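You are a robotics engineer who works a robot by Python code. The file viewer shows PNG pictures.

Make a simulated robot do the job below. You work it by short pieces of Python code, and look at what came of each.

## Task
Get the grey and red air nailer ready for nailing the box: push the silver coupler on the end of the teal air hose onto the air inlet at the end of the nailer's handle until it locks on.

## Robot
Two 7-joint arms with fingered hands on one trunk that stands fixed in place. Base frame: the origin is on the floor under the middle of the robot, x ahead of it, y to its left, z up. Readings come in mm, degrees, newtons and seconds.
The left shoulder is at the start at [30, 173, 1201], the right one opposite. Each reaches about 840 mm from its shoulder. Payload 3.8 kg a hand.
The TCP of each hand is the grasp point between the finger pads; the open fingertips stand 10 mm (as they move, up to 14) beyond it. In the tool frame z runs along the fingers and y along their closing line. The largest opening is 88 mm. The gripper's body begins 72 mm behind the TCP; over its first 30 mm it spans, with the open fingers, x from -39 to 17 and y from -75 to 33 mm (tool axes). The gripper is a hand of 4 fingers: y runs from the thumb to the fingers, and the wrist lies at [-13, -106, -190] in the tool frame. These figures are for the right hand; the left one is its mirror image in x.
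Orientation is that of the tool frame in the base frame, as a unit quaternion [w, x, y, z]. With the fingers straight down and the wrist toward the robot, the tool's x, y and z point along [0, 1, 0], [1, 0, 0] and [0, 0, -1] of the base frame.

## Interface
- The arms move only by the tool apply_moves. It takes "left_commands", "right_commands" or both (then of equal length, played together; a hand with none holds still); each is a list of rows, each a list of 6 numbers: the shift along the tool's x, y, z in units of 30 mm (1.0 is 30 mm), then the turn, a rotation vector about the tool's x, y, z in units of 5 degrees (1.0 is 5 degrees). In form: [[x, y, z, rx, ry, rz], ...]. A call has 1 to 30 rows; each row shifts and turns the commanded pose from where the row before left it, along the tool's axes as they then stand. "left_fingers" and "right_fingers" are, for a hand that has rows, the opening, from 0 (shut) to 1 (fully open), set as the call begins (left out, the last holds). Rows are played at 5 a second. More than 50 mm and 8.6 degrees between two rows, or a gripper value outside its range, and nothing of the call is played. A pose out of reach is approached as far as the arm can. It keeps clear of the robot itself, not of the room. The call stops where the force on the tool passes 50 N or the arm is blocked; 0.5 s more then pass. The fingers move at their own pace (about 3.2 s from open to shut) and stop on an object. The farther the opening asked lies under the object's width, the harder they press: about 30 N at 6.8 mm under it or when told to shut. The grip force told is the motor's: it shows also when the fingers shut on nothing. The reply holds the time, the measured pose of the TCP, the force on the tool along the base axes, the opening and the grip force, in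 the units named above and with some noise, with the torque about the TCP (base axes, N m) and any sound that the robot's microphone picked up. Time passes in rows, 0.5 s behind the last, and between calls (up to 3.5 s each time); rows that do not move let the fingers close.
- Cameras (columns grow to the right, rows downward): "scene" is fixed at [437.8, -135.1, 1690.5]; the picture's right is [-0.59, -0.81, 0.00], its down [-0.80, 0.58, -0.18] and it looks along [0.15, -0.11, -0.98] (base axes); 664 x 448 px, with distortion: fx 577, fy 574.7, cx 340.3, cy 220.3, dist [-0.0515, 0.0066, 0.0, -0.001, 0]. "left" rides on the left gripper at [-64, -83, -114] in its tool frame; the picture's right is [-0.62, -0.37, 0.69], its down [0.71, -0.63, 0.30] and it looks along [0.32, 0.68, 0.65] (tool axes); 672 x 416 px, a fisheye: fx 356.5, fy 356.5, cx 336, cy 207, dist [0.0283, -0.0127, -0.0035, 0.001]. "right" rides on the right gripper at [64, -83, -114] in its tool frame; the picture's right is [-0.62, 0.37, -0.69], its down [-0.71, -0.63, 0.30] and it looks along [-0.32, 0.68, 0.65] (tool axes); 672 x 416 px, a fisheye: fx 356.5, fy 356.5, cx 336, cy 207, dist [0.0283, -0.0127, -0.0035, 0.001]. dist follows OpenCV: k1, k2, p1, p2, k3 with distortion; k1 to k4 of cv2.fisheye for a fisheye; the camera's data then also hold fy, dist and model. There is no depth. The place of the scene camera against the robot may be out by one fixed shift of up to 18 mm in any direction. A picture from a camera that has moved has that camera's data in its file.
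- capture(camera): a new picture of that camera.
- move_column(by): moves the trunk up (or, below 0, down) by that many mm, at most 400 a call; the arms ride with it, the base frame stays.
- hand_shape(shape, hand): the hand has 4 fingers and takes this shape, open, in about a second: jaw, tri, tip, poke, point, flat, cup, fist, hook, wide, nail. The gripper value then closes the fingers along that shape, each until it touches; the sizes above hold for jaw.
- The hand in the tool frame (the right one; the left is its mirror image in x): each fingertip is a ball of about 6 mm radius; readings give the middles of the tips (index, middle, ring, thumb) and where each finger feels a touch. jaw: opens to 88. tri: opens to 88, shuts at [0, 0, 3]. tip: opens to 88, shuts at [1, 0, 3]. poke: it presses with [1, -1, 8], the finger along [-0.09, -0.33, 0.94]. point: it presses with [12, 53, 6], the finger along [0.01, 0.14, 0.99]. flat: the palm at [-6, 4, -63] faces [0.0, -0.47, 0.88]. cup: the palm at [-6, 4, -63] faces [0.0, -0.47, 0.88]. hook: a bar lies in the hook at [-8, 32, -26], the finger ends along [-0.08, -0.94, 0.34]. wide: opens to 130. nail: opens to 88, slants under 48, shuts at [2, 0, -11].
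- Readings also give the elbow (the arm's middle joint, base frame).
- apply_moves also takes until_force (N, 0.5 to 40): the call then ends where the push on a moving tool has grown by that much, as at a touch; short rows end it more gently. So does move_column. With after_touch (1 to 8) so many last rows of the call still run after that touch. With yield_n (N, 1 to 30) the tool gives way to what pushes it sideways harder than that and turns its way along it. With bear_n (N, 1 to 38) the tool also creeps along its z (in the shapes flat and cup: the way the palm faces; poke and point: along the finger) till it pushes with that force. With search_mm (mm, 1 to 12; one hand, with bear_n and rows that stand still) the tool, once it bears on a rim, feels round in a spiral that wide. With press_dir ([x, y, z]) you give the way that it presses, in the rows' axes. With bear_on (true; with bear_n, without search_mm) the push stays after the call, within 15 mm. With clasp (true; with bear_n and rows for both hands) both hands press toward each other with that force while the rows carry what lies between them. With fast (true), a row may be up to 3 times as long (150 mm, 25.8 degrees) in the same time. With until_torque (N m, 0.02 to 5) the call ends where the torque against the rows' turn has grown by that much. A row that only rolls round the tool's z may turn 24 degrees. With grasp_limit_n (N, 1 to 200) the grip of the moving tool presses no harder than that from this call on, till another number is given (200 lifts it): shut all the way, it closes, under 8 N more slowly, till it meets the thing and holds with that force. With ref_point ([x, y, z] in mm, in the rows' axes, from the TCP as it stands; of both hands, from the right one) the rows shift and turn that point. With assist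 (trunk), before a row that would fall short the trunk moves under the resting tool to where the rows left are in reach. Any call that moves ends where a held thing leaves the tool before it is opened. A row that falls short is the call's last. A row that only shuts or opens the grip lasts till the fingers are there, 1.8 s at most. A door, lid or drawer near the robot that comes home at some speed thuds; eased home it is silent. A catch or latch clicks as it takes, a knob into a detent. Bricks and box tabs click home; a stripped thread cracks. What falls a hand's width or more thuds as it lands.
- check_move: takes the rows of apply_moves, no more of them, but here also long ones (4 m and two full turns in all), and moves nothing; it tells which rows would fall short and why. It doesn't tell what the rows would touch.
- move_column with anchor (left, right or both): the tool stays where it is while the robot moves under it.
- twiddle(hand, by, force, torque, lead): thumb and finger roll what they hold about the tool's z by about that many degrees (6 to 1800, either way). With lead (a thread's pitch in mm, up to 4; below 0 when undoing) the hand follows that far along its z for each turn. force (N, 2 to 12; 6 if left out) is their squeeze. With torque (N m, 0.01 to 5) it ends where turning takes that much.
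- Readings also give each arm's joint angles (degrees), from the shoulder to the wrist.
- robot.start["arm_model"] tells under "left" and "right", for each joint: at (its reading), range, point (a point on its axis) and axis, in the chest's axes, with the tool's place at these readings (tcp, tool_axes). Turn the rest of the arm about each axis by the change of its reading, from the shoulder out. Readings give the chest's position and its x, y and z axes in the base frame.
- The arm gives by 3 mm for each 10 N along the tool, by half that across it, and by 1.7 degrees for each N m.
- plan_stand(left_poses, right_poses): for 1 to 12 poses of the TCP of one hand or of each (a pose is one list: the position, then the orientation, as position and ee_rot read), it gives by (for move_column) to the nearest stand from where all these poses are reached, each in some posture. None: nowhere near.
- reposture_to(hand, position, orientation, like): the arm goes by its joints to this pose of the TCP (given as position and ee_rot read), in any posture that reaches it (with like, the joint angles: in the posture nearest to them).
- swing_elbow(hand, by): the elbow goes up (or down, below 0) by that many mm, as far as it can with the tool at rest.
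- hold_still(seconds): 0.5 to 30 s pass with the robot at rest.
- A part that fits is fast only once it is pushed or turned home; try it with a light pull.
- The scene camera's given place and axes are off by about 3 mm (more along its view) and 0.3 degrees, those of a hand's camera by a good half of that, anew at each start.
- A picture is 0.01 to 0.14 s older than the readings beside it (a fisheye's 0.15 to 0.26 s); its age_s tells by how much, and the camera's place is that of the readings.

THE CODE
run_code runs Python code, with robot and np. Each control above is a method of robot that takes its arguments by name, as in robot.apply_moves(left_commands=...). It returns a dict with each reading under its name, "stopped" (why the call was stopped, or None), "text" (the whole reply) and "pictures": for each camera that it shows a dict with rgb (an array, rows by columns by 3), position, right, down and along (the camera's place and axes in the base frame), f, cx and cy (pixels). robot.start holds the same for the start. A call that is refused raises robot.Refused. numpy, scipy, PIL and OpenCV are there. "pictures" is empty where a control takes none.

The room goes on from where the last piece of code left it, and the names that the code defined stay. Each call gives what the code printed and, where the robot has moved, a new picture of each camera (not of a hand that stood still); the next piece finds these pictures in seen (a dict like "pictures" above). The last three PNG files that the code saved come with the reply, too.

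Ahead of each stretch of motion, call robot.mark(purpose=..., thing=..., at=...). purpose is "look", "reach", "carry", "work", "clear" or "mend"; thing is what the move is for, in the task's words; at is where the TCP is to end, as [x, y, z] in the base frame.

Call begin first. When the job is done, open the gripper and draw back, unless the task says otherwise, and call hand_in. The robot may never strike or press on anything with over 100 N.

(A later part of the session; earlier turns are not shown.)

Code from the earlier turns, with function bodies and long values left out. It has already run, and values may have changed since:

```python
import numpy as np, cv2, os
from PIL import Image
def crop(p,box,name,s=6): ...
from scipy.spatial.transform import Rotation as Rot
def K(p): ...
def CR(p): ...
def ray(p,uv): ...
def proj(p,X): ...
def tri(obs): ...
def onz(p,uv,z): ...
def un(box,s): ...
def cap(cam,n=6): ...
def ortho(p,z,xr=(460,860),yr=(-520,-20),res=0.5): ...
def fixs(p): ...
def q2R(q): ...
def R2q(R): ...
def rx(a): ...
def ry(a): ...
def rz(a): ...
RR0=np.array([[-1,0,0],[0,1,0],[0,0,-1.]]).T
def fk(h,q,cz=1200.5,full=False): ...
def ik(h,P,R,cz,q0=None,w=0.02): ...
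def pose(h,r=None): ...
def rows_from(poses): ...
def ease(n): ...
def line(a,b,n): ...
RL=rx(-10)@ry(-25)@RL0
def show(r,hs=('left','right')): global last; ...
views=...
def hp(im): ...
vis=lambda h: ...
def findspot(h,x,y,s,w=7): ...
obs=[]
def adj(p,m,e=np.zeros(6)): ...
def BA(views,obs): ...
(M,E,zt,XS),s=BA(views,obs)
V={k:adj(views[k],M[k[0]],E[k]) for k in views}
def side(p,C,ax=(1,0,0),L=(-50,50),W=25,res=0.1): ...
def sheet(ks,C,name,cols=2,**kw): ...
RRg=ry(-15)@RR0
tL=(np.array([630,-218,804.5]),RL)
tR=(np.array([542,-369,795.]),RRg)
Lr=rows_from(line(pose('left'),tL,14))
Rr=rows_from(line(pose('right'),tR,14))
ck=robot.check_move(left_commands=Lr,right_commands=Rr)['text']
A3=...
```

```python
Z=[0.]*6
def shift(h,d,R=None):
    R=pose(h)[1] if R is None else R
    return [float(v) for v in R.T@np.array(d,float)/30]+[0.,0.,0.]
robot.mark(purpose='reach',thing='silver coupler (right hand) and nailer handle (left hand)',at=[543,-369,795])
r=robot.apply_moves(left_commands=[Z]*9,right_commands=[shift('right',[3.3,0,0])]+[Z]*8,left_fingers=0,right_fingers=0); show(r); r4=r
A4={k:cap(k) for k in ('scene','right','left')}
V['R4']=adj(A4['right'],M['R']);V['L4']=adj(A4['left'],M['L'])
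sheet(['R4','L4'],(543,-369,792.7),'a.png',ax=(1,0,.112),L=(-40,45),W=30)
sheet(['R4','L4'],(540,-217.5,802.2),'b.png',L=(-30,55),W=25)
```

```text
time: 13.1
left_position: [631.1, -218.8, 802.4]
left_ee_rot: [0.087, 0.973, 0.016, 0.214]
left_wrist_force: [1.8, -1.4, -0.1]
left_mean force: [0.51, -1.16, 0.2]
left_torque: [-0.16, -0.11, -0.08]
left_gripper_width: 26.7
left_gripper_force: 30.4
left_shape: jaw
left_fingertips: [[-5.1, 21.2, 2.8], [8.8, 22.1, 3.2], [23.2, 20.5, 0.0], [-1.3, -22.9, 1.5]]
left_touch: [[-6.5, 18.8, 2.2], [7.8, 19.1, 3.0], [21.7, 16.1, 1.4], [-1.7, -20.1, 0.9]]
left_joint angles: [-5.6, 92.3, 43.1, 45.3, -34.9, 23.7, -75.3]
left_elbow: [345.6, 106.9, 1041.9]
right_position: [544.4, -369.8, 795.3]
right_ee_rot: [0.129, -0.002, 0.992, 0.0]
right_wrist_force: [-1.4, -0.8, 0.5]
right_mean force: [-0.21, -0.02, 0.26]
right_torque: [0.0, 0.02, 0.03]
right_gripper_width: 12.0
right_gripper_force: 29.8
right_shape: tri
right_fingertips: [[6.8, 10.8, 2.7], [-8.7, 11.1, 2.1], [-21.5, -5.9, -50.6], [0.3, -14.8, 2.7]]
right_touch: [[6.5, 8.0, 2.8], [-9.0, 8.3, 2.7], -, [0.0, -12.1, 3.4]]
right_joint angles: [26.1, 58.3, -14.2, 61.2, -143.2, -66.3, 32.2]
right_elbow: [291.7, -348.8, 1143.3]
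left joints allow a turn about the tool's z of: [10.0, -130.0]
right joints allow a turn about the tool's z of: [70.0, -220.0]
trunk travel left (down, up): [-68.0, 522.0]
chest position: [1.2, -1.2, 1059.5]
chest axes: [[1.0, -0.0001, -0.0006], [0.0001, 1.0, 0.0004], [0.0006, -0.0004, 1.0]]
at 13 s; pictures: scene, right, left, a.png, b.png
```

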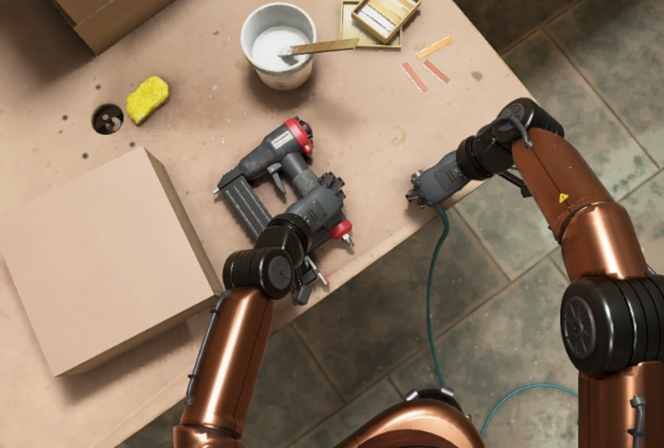

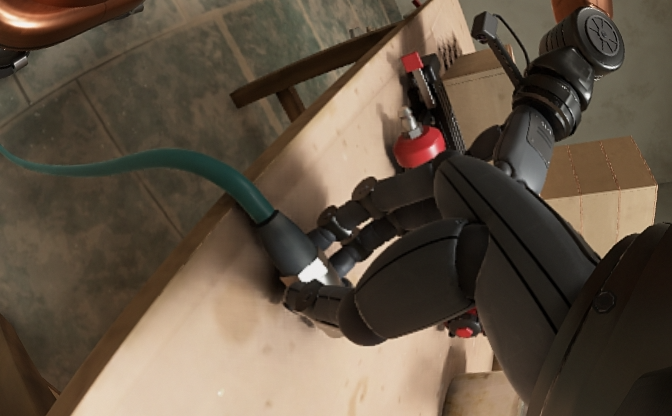

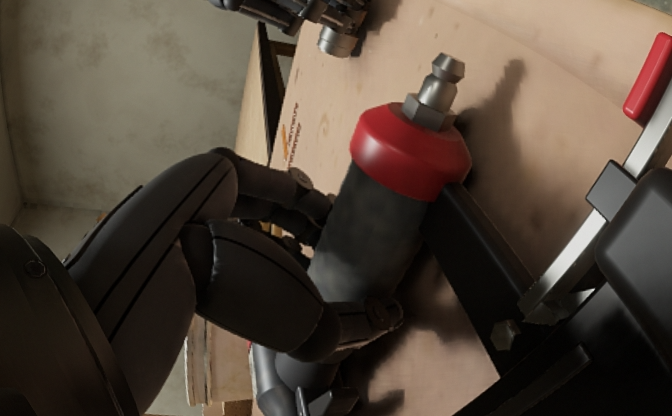

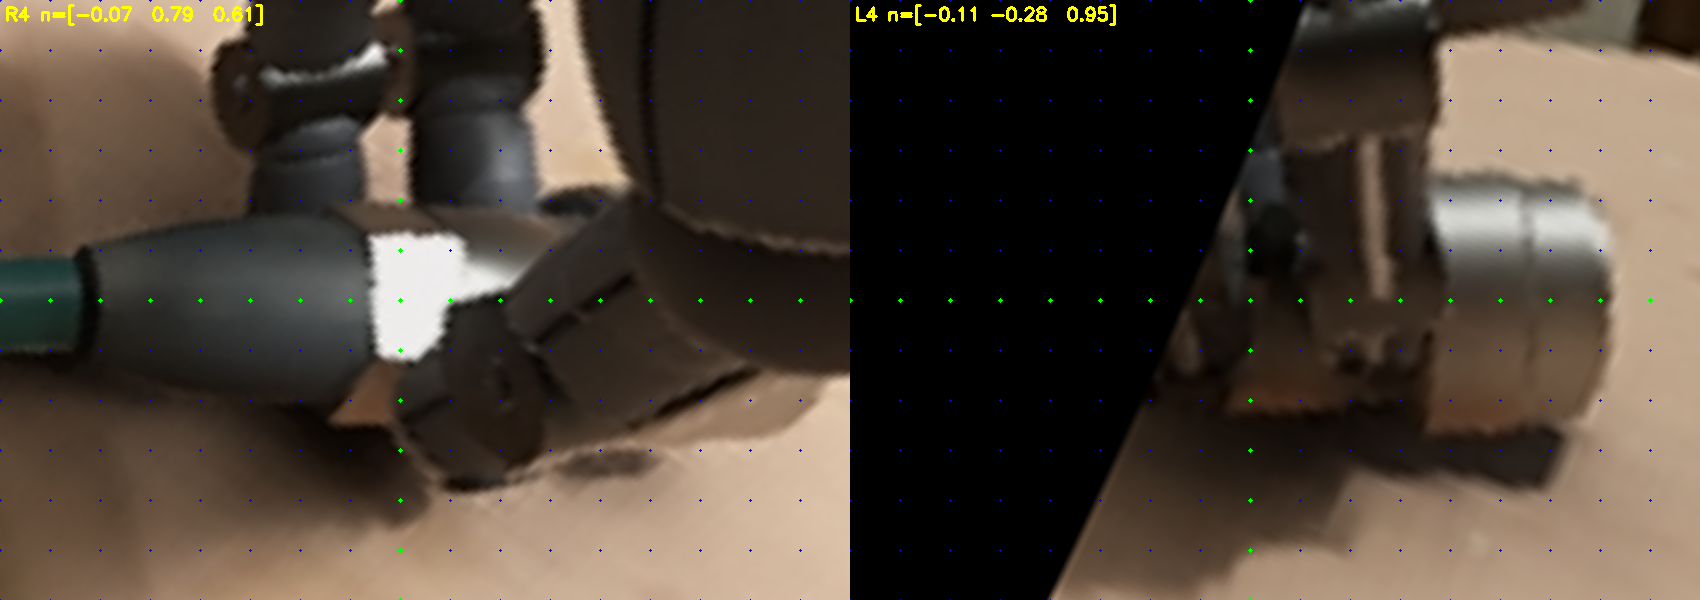

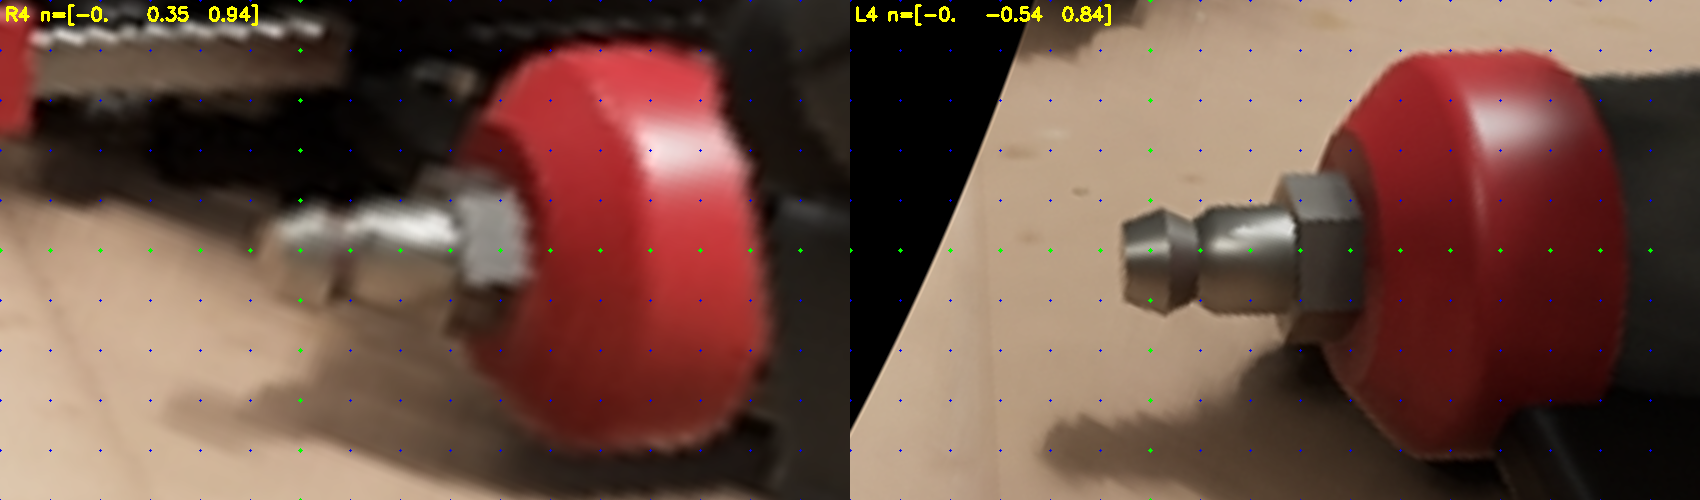

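```python
p0,R0=pose('right')
cf_t=R0.T@(np.array([577,-371.3,797.])-p0)
ca_t=R0.T@(rz(-1.5)@ry(-6.5)@[1,0,0])
print(cf_t,ca_t)
IT=np.array([537.0,-218.0,801.9]); IA=rz(-0.4)@ry(-2.3)@[1,0,0]
def align(a,b):
    v=np.cross(a,b);return Rot.from_rotvec(v/np.linalg.norm(v)*np.arcsin(np.linalg.norm(v))).as_matrix()
Ri=align(R0@ca_t,IA)@R0
pi_=IT-7*IA-Ri@cf_t
print(pi_,R2q(Ri))
def bez(P,Ra,Rb,n):
    P=np.array(P,float);rv=Rot.from_matrix(Ra.T@Rb).as_rotvec()
    return [((1-s)**3*P[0]+3*s*(1-s)**2*P[1]+3*s*s*(1-s)*P[2]+s**3*P[3],Ra@Rot.from_rotvec(rv*s).as_matrix()) for s in ease(n)]
path=bez([p0,p0+[-10,5,45],pi_+[-30,-45,5],pi_],R0,Ri,15)
for p,R in path: print(p,p+R@cf_t)
Rr=rows_from(path)
ck=robot.check_move(right_commands=Rr+[shift('right',IA*30,Ri)])['text'];print(ck)
if ck.startswith('every row'):
    robot.mark(purpose='carry',thing='silver coupler to the air inlet',at=[float(v) for v in pi_])
    r=robot.apply_moves(right_commands=Rr+[Z,Z]); show(r); r5=r
    A5={k:cap(k) for k in ('scene','right','left')}
    V['R5']=adj(A5['right'],M['R']);V['L5']=adj(A5['left'],M['L']);V['S5']=adj(fixs(A5['scene']),M['S'])
    sheet(['R5','L5','S5'],IT,'a.png',cols=1,ax=IA,L=(-85,45),W=22)
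```

```text
[-31.94  -1.63   6.69] [-0.99 -0.03  0.14]
[ 497.35 -217.07  802.31] [0.0925167747676292, -0.011470789245723258, 0.995644355297109, 0.001176922121527406]
[ 544.4 -369.8  795.3] [ 577.  -371.3  797. ]
[ 542.95 -368.75  800.3 ] [ 575.55 -370.23  801.9 ]
[ 540.37 -366.13  805.72] [ 572.98 -367.57  807.21]
[ 536.43 -361.29  810.79] [ 569.05 -362.7   812.12]
[ 531.07 -353.84  814.85] [ 563.7  -355.2   816.03]
[ 524.49 -343.66  817.52] [ 557.13 -344.98  818.51]
[ 517.11 -330.98  818.62] [ 549.76 -332.24  819.42]
[ 509.53 -316.3   818.23] [ 542.18 -317.51  818.83]
[ 502.43 -300.37  816.62] [ 535.08 -301.53  817.03]
[ 496.48 -284.05  814.19] [ 529.14 -285.17  814.4 ]
[ 492.23 -268.23  811.37] [ 524.89 -269.3   811.39]
[ 490.01 -253.7   808.59] [ 522.68 -254.71  808.42]
[ 489.85 -241.05  806.16] [ 522.51 -242.02  805.83]
[ 491.45 -230.67  804.29] [ 524.11 -231.6   803.82]
[ 494.22 -222.7   803.03] [ 526.88 -223.6   802.44]
[ 497.35 -217.07  802.31] [ 530.01 -217.95  801.62]
every row is in reach
right fingertips at the last pose, as now bent (base frame): [[520.0, -206.0, 799.0], [535.0, -206.0, 803.0], [538.0, -223.0, 857.0], [527.0, -232.0, 801.0]]
time: 17.6
left_position: [631.0, -219.0, 802.4]
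left_ee_rot: [0.087, 0.973, 0.016, 0.214]
left_wrist_force: [1.9, -0.8, 0.1]
left_mean force: [1.48, -1.0, 0.17]
left_torque: [-0.17, -0.1, -0.08]
left_gripper_width: 26.3
left_gripper_force: 29.9
left_shape: jaw
left_fingertips: [[-5.1, 21.2, 2.8], [7.7, 21.8, 2.9], [23.0, 19.3, -0.4], [-1.3, -22.9, 1.5]]
left_touch: [[-6.0, 17.4, 2.0], [8.3, 18.4, 3.7], [22.0, 17.7, 0.7], [-1.2, -21.1, 0.3]]
left_joint angles: [-5.6, 92.4, 43.2, 45.2, -34.8, 23.7, -75.4]
left_elbow: [345.6, 106.9, 1041.9]
right_position: [496.5, -216.4, 801.8]
right_ee_rot: [0.093, -0.01, 0.996, -0.001]
right_wrist_force: [-0.7, 0.0, -0.6]
right_mean force: [-0.14, -0.05, -1.28]
right_torque: [0.02, -0.01, -0.02]
right_gripper_width: 11.0
right_gripper_force: 30.2
right_shape: tri
right_fingertips: [[5.8, 10.0, 3.3], [-7.4, 11.6, 3.0], [-21.3, -3.2, -55.2], [-1.2, -15.3, 2.0]]
right_touch: [[5.8, 6.7, 2.6], [-6.6, 9.3, 3.1], -, [-1.2, -12.3, 3.4]]
right_joint angles: [12.1, 47.4, -11.5, 94.2, -139.5, -45.2, 33.3]
right_elbow: [282.7, -294.6, 1221.0]
right joints allow a turn about the tool's z of: [40.0, -120.0]
trunk travel left (down, up): [-68.0, 522.0]
chest position: [0.7, -0.4, 1060.9]
chest axes: [[1.0, 0.0, -0.0008], [0.0, 1.0, 0.0003], [0.0008, -0.0003, 1.0]]
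at 18 s; pictures: scene, right, a.png
```

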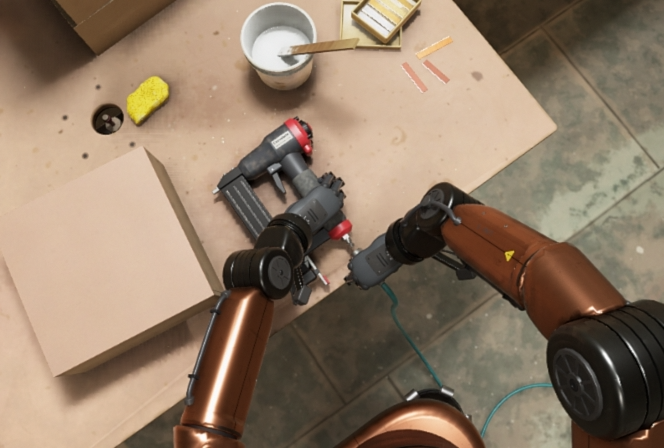

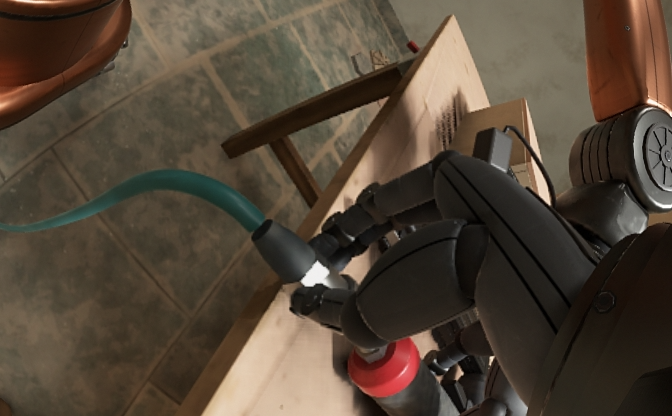

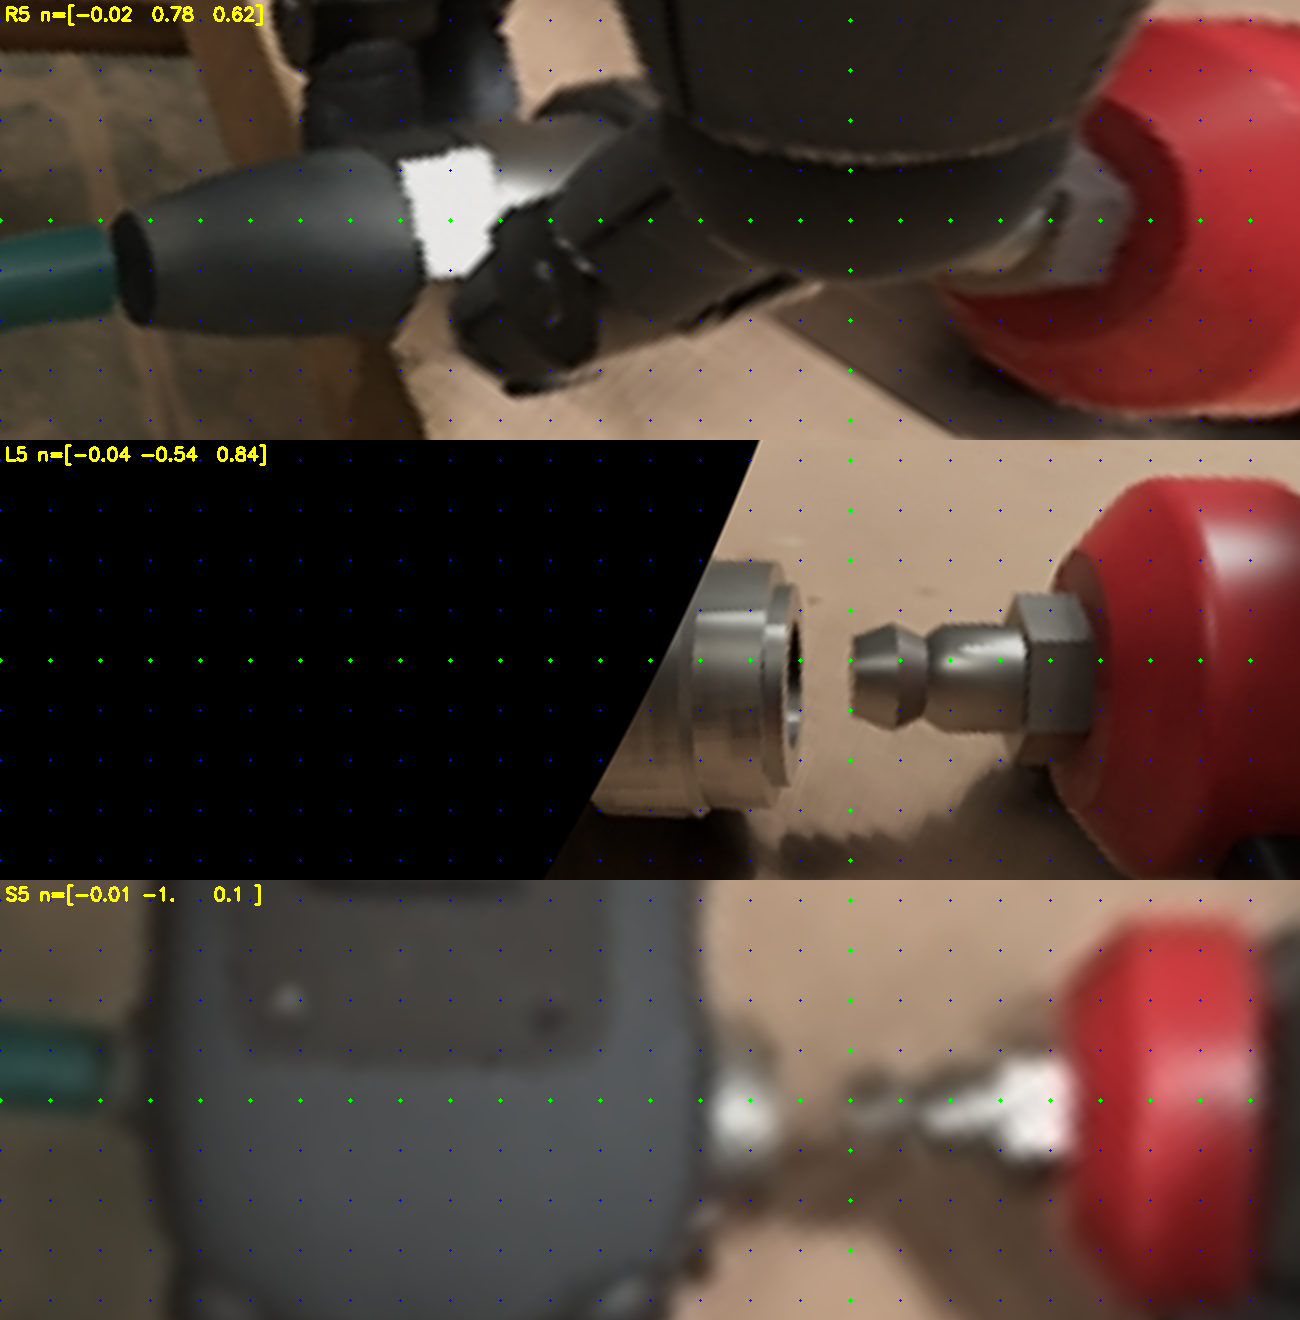

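```python
ca=rz(6.3)@ry(-5.4)@[1,0,0]; cf=IT-6*IA+[0,3.5,1.0]
sheet(['R5'],cf,'a.png',cols=1,ax=ca,L=(-75,50),W=22,res=0.08)
sheet(['L5'],IT,'b.png',cols=1,ax=IA,L=(-30,45),W=24,res=0.05)
sheet(['R3','R4'],(576.5,-369,796.45),'c.png',cols=1,ax=(1,0,.112),L=(-75,10),W=18,res=0.08)
```

```text
at 18 s; pictures: a.png, b.png, c.png
```

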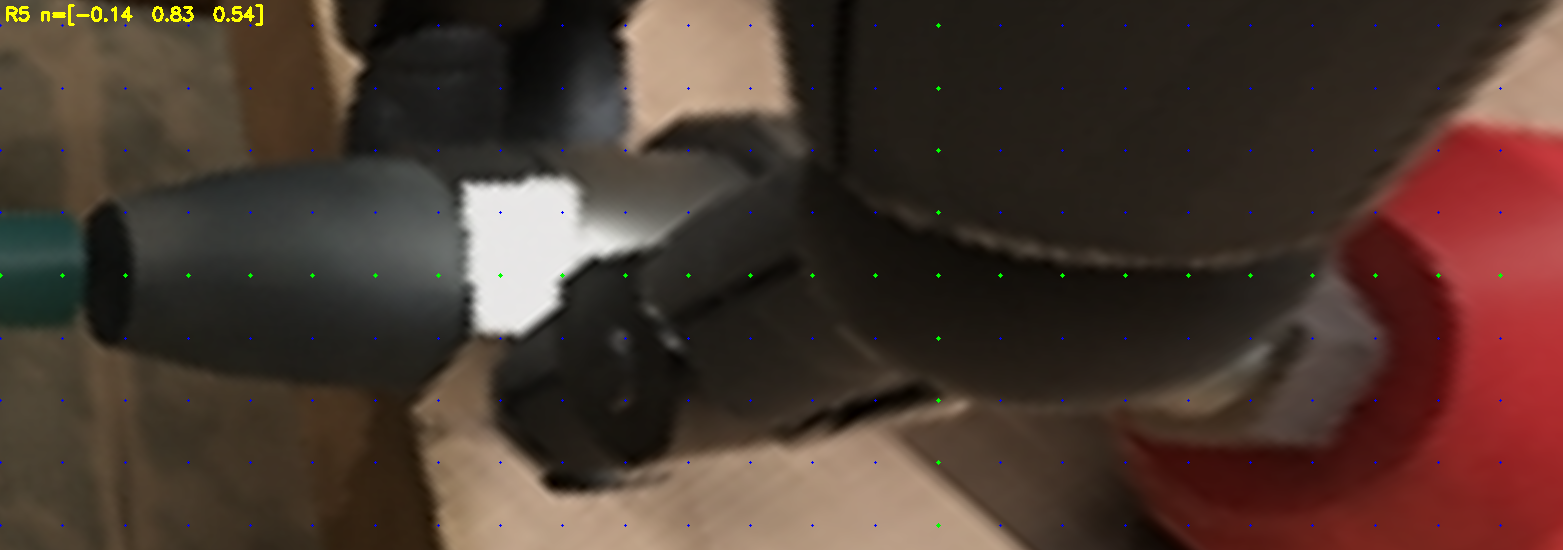

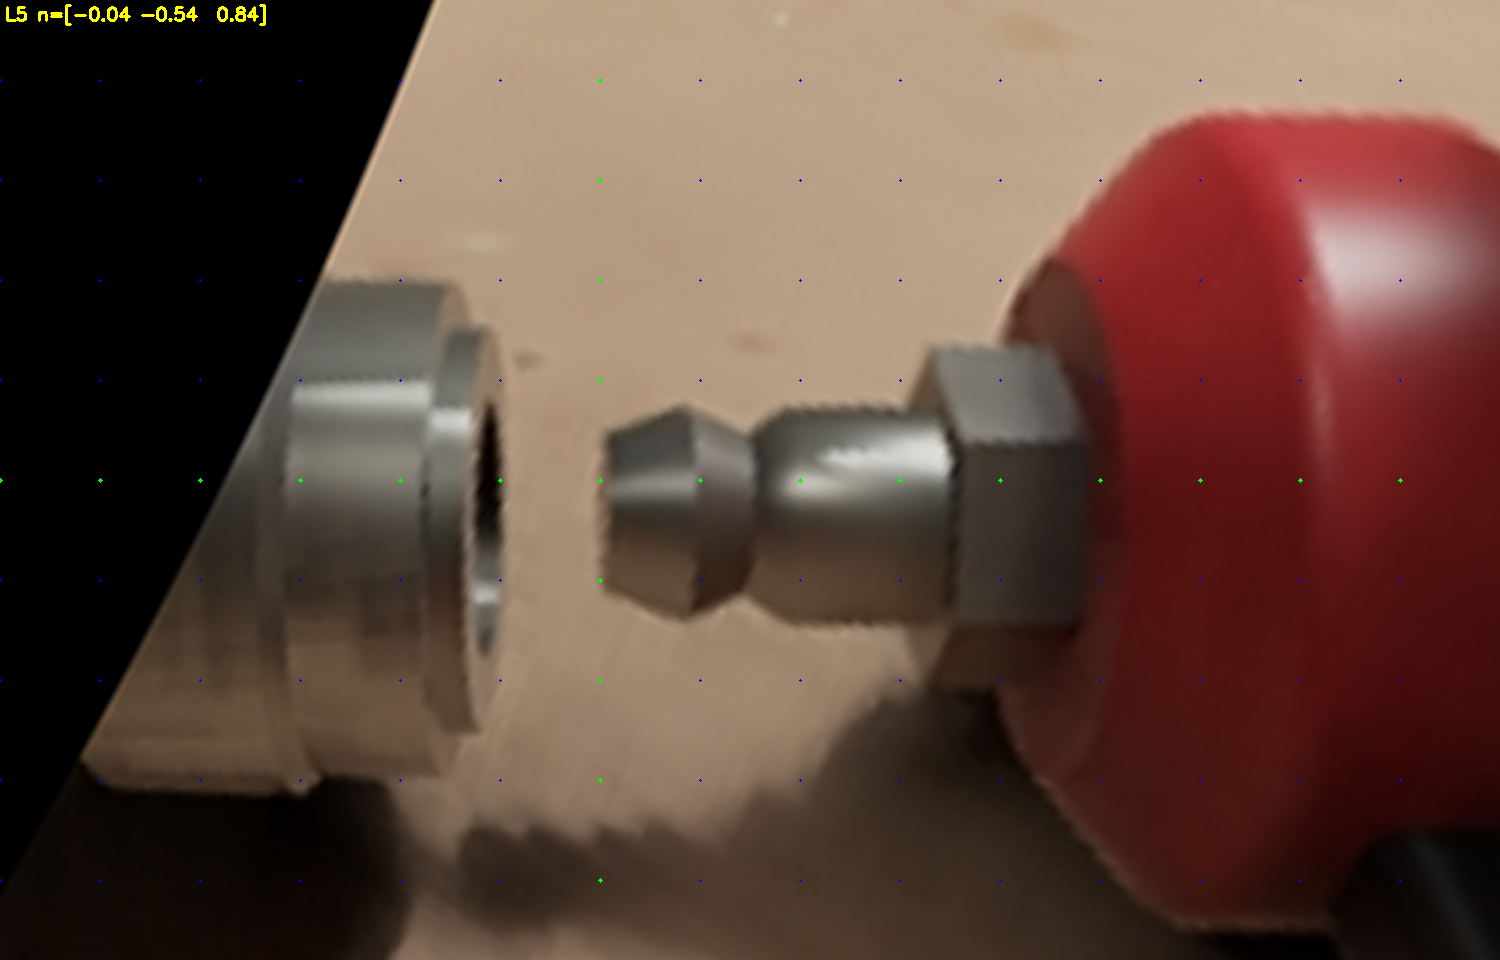

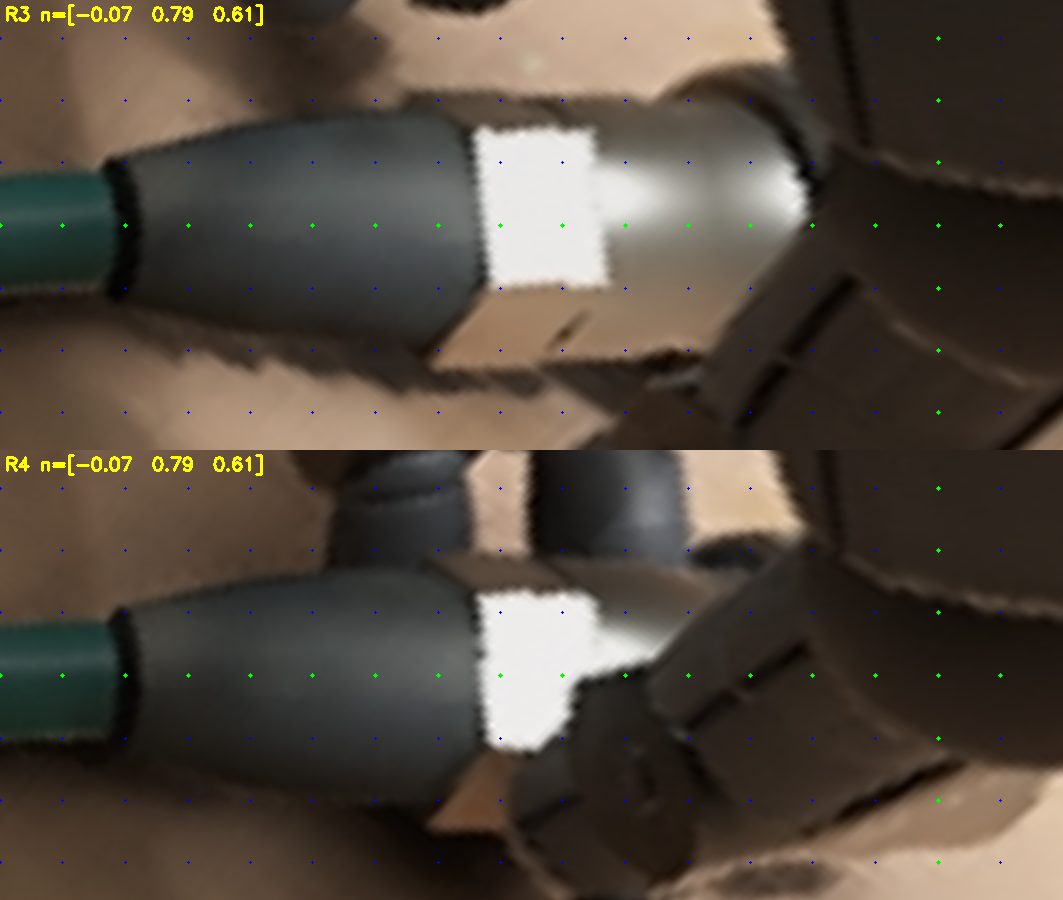

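```python
p0,R0=pose('right')
cf_t=R0.T@(cf-p0); ca_t=R0.T@ca
R1=align(ca,IA)@R0
p1=cf+[0,-3.25,-1.05]+4.5*IA-R1@cf_t
print(cf_t,ca_t,p1)
robot.mark(purpose='carry',thing='silver coupler to the air inlet',at=[float(v) for v in p1])
r=robot.apply_moves(right_commands=rows_from(line((p0,R0),(p1,R1),4))+[Z,Z]); show(r); r6=r
def look(n,L=(-80,45)):
    A={k:cap(k) for k in ('scene','right','left')}
    V[f'R{n}']=adj(A['right'],M['R']);V[f'L{n}']=adj(A['left'],M['L']);V[f'S{n}']=adj(fixs(A['scene']),M['S'])
    sheet([f'R{n}',f'L{n}',f'S{n}'],IT,'a.png',cols=1,ax=IA,L=L,W=22)
    return A
A6=look(6)
```

```text
[-34.1    1.26   5.54] [-0.99  0.09  0.09] [ 501.01 -215.66  802.81]
time: 19.0
left_position: [630.9, -219.0, 802.4]
left_ee_rot: [0.088, 0.973, 0.018, 0.214]
left_wrist_force: [1.2, -0.9, 0.1]
left_mean force: [0.93, -0.57, 0.19]
left_torque: [-0.15, -0.04, -0.07]
left_gripper_width: 26.2
left_gripper_force: 30.1
left_shape: jaw
left_fingertips: [[-5.1, 21.2, 2.8], [9.4, 21.7, 3.1], [23.0, 19.3, -0.4], [-1.3, -22.9, 1.5]]
left_touch: [[-6.0, 17.6, 2.0], [7.6, 19.1, 2.6], [21.6, 17.5, 1.4], [-1.2, -21.2, 0.6]]
left_joint angles: [-5.6, 92.4, 43.1, 45.3, -34.8, 23.6, -75.3]
left_elbow: [345.6, 106.9, 1041.9]
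right_position: [499.3, -215.9, 803.5]
right_ee_rot: [0.065, 0.048, 0.997, -0.005]
right_wrist_force: [-0.2, 0.3, -0.9]
right_mean force: [-0.06, 0.07, -0.62]
right_torque: [0.0, -0.02, 0.04]
right_gripper_width: 10.8
right_gripper_force: 30.3
right_shape: tri
right_fingertips: [[8.3, 9.5, 3.3], [-6.6, 12.5, 3.5], [-21.3, -3.2, -55.2], [0.0, -15.3, 2.3]]
right_touch: [[7.8, 6.7, 3.3], [-6.7, 8.0, 2.7], -, [-0.3, -12.0, 3.2]]
right_joint angles: [10.4, 47.6, -13.3, 93.9, -137.4, -44.2, 39.6]
right_elbow: [284.7, -290.9, 1222.8]
right joints allow a turn about the tool's z of: [40.0, -110.0]
trunk travel left (down, up): [-68.0, 522.0]
chest position: [0.7, -0.4, 1060.9]
chest axes: [[1.0, 0.0, -0.0008], [0.0, 1.0, 0.0003], [0.0008, -0.0003, 1.0]]
at 19 s; pictures: scene, right, a.png
```

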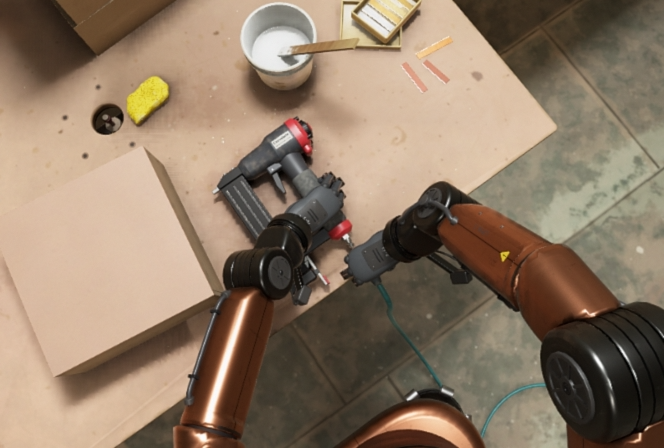

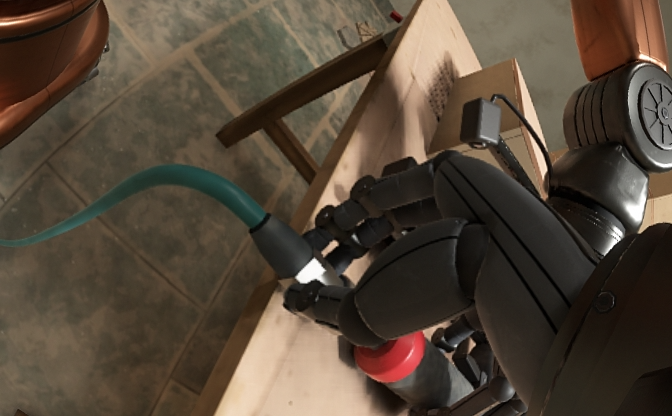

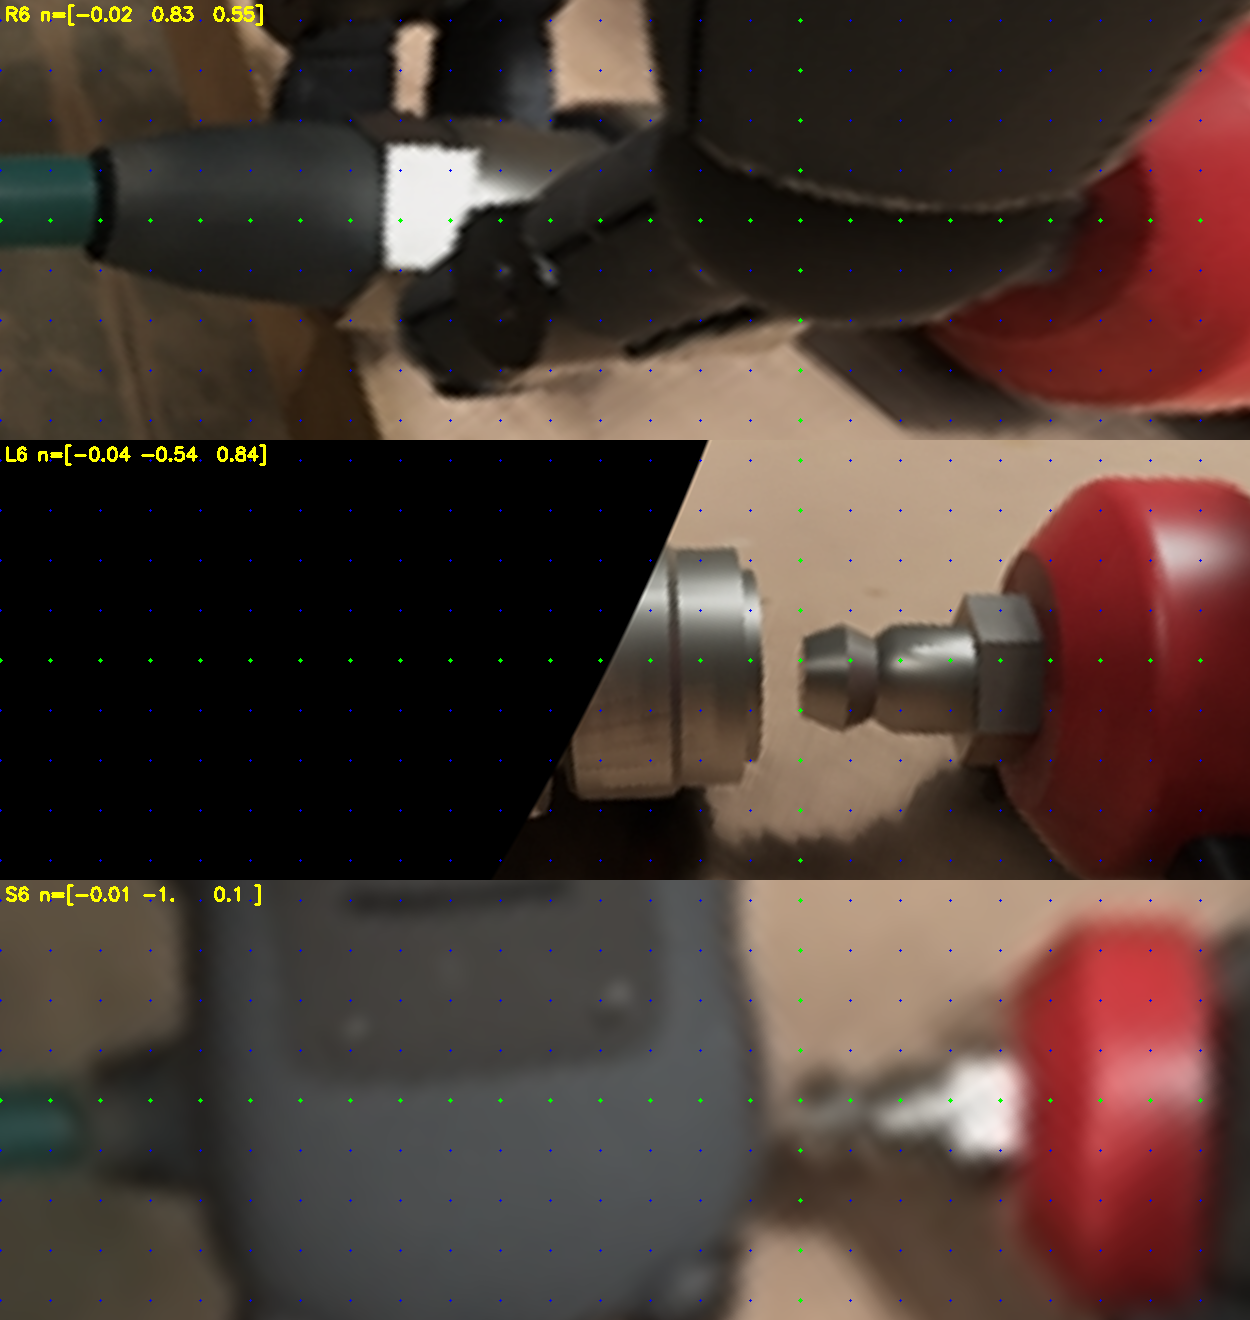

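```python
p0,R0=pose('right')
cf=IT-4*IA+[0,-2.5,0]; cf_t=R0.T@(cf-p0)
R1=rz(2.5)@R0
p1=cf+[0,2.2,0.3]+2*IA-R1@cf_t
path=line((p0,R0),(p1,R1),2)+[(p1+IA*d,R1) for d in np.arange(2,17,2)]
robot.mark(purpose='work',thing='push the silver coupler onto the air inlet',at=[float(v) for v in path[-1][0]])
r=robot.apply_moves(right_commands=rows_from(path),until_force=6); show(r); r7=r
A7=look(7)
```

```text
time: 21.7
left_position: [631.2, -219.2, 800.2]
left_ee_rot: [0.088, 0.973, 0.018, 0.214]
left_wrist_force: [1.0, -2.0, -0.1]
left_torque: [-0.14, -0.12, 0.01]
left_gripper_width: 26.1
left_gripper_force: 30.3
left_shape: jaw
left_fingertips: [[-5.1, 21.2, 2.8], [9.4, 21.7, 3.1], [23.0, 19.3, -0.4], [-1.3, -22.9, 1.5]]
left_touch: [[-5.5, 17.7, 1.8], [8.3, 18.3, 2.5], [22.5, 16.8, 0.6], [-0.6, -19.8, 1.6]]
left_joint angles: [-5.7, 92.4, 43.1, 45.2, -34.8, 23.6, -75.3]
left_elbow: [345.6, 106.9, 1041.9]
right_position: [516.8, -217.1, 803.5]
right_ee_rot: [0.062, 0.024, 0.998, -0.001]
right_wrist_force: [-0.8, 2.1, -1.1]
right_torque: [0.0, -0.04, 0.03]
right_gripper_width: 11.6
right_gripper_force: 30.3
right_shape: tri
right_fingertips: [[8.3, 9.5, 3.3], [-8.4, 10.8, 1.7], [-21.3, -3.2, -55.2], [2.4, -14.9, 2.2]]
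right_touch: [[7.9, 6.6, 3.0], [-8.4, 8.8, 2.0], -, [1.5, -12.3, 2.9]]
right_joint angles: [9.4, 50.6, -14.3, 87.5, -139.4, -48.7, 41.6]
right_elbow: [293.3, -283.7, 1210.7]
right joints allow a turn about the tool's z of: [40.0, -100.0]
trunk travel left (down, up): [-68.0, 522.0]
chest position: [0.7, -0.4, 1060.9]
chest axes: [[1.0, 0.0, -0.0008], [0.0, 1.0, 0.0003], [0.0008, -0.0003, 1.0]]
at 22 s; pictures: scene, right, a.png
```

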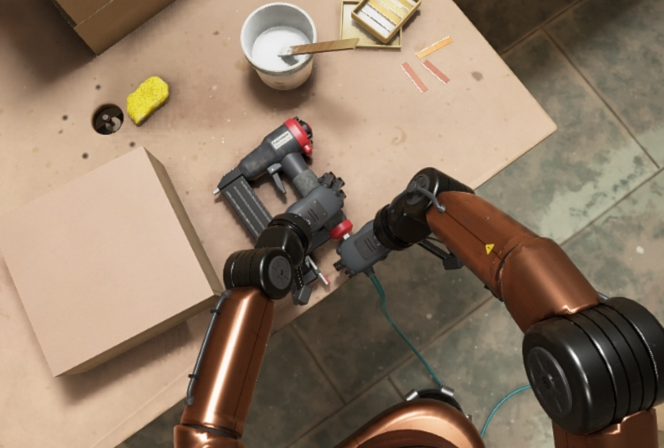

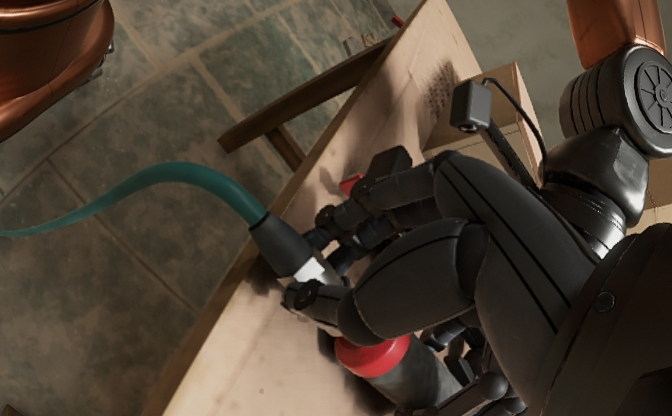

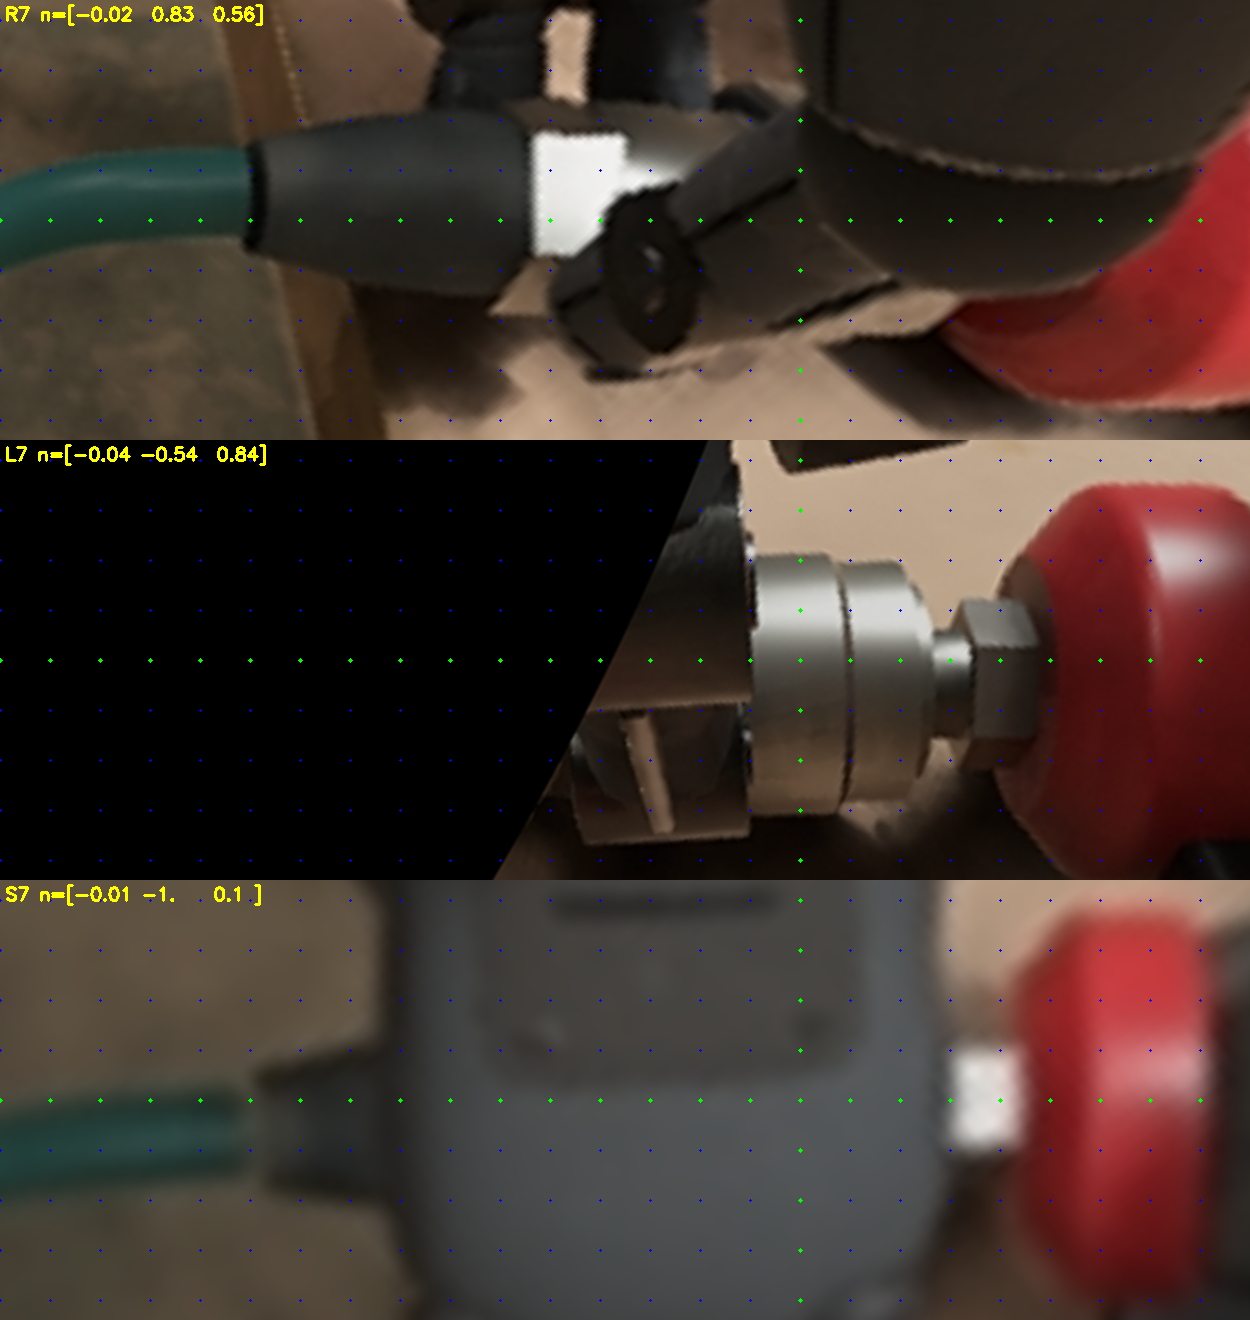

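```python
p0,R0=pose('right')
robot.mark(purpose='work',thing='push the silver coupler onto the air inlet until it locks',at=[float(v) for v in p0+IA*10])
r=robot.apply_moves(right_commands=[shift('right',IA*1.25)]*8,until_force=22); show(r); r8=r
A8=look(8)
```

```text
time: 23.9
left_position: [633.6, -218.2, 801.7]
left_ee_rot: [0.087, 0.972, 0.02, 0.217]
left_wrist_force: [8.4, -2.4, -0.7]
left_torque: [-0.17, -0.05, -0.03]
left_gripper_width: 25.8
left_gripper_force: 29.9
left_shape: jaw
left_fingertips: [[-5.1, 21.2, 2.8], [9.4, 21.7, 3.1], [23.0, 19.3, -0.4], [-0.6, -23.0, 2.0]]
left_touch: [[-6.1, 17.4, 2.3], [9.8, 19.2, 3.3], [22.2, 17.1, 0.9], [0.5, -20.5, 1.3]]
left_joint angles: [-5.7, 92.6, 43.3, 44.6, -34.8, 23.7, -75.5]
left_elbow: [346.5, 106.8, 1041.0]
right_position: [523.3, -215.2, 804.3]
right_ee_rot: [0.059, 0.021, 0.998, 0.0]
right_wrist_force: [-10.3, 1.7, 0.4]
right_torque: [0.01, 0.01, 0.21]
right_gripper_width: 11.7
right_gripper_force: 30.2
right_shape: tri
right_fingertips: [[8.7, 9.9, 1.8], [-8.4, 10.8, 1.7], [-21.3, -3.2, -55.2], [1.2, -15.3, 1.7]]
right_touch: [[8.2, 6.9, 4.1], [-7.8, 9.5, 3.4], -, [2.3, -12.1, 3.1]]
right_joint angles: [8.9, 51.7, -14.8, 85.0, -139.9, -50.3, 42.8]
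right_elbow: [303.2, -280.3, 1208.0]
right joints allow a turn about the tool's z of: [40.0, -100.0]
trunk travel left (down, up): [-68.0, 522.0]
chest position: [0.5, -0.4, 1060.9]
chest axes: [[1.0, 0.0, -0.0006], [0.0, 1.0, 0.0003], [0.0006, -0.0003, 1.0]]
heard: snap
at 24 s; pictures: scene, right, a.png
```

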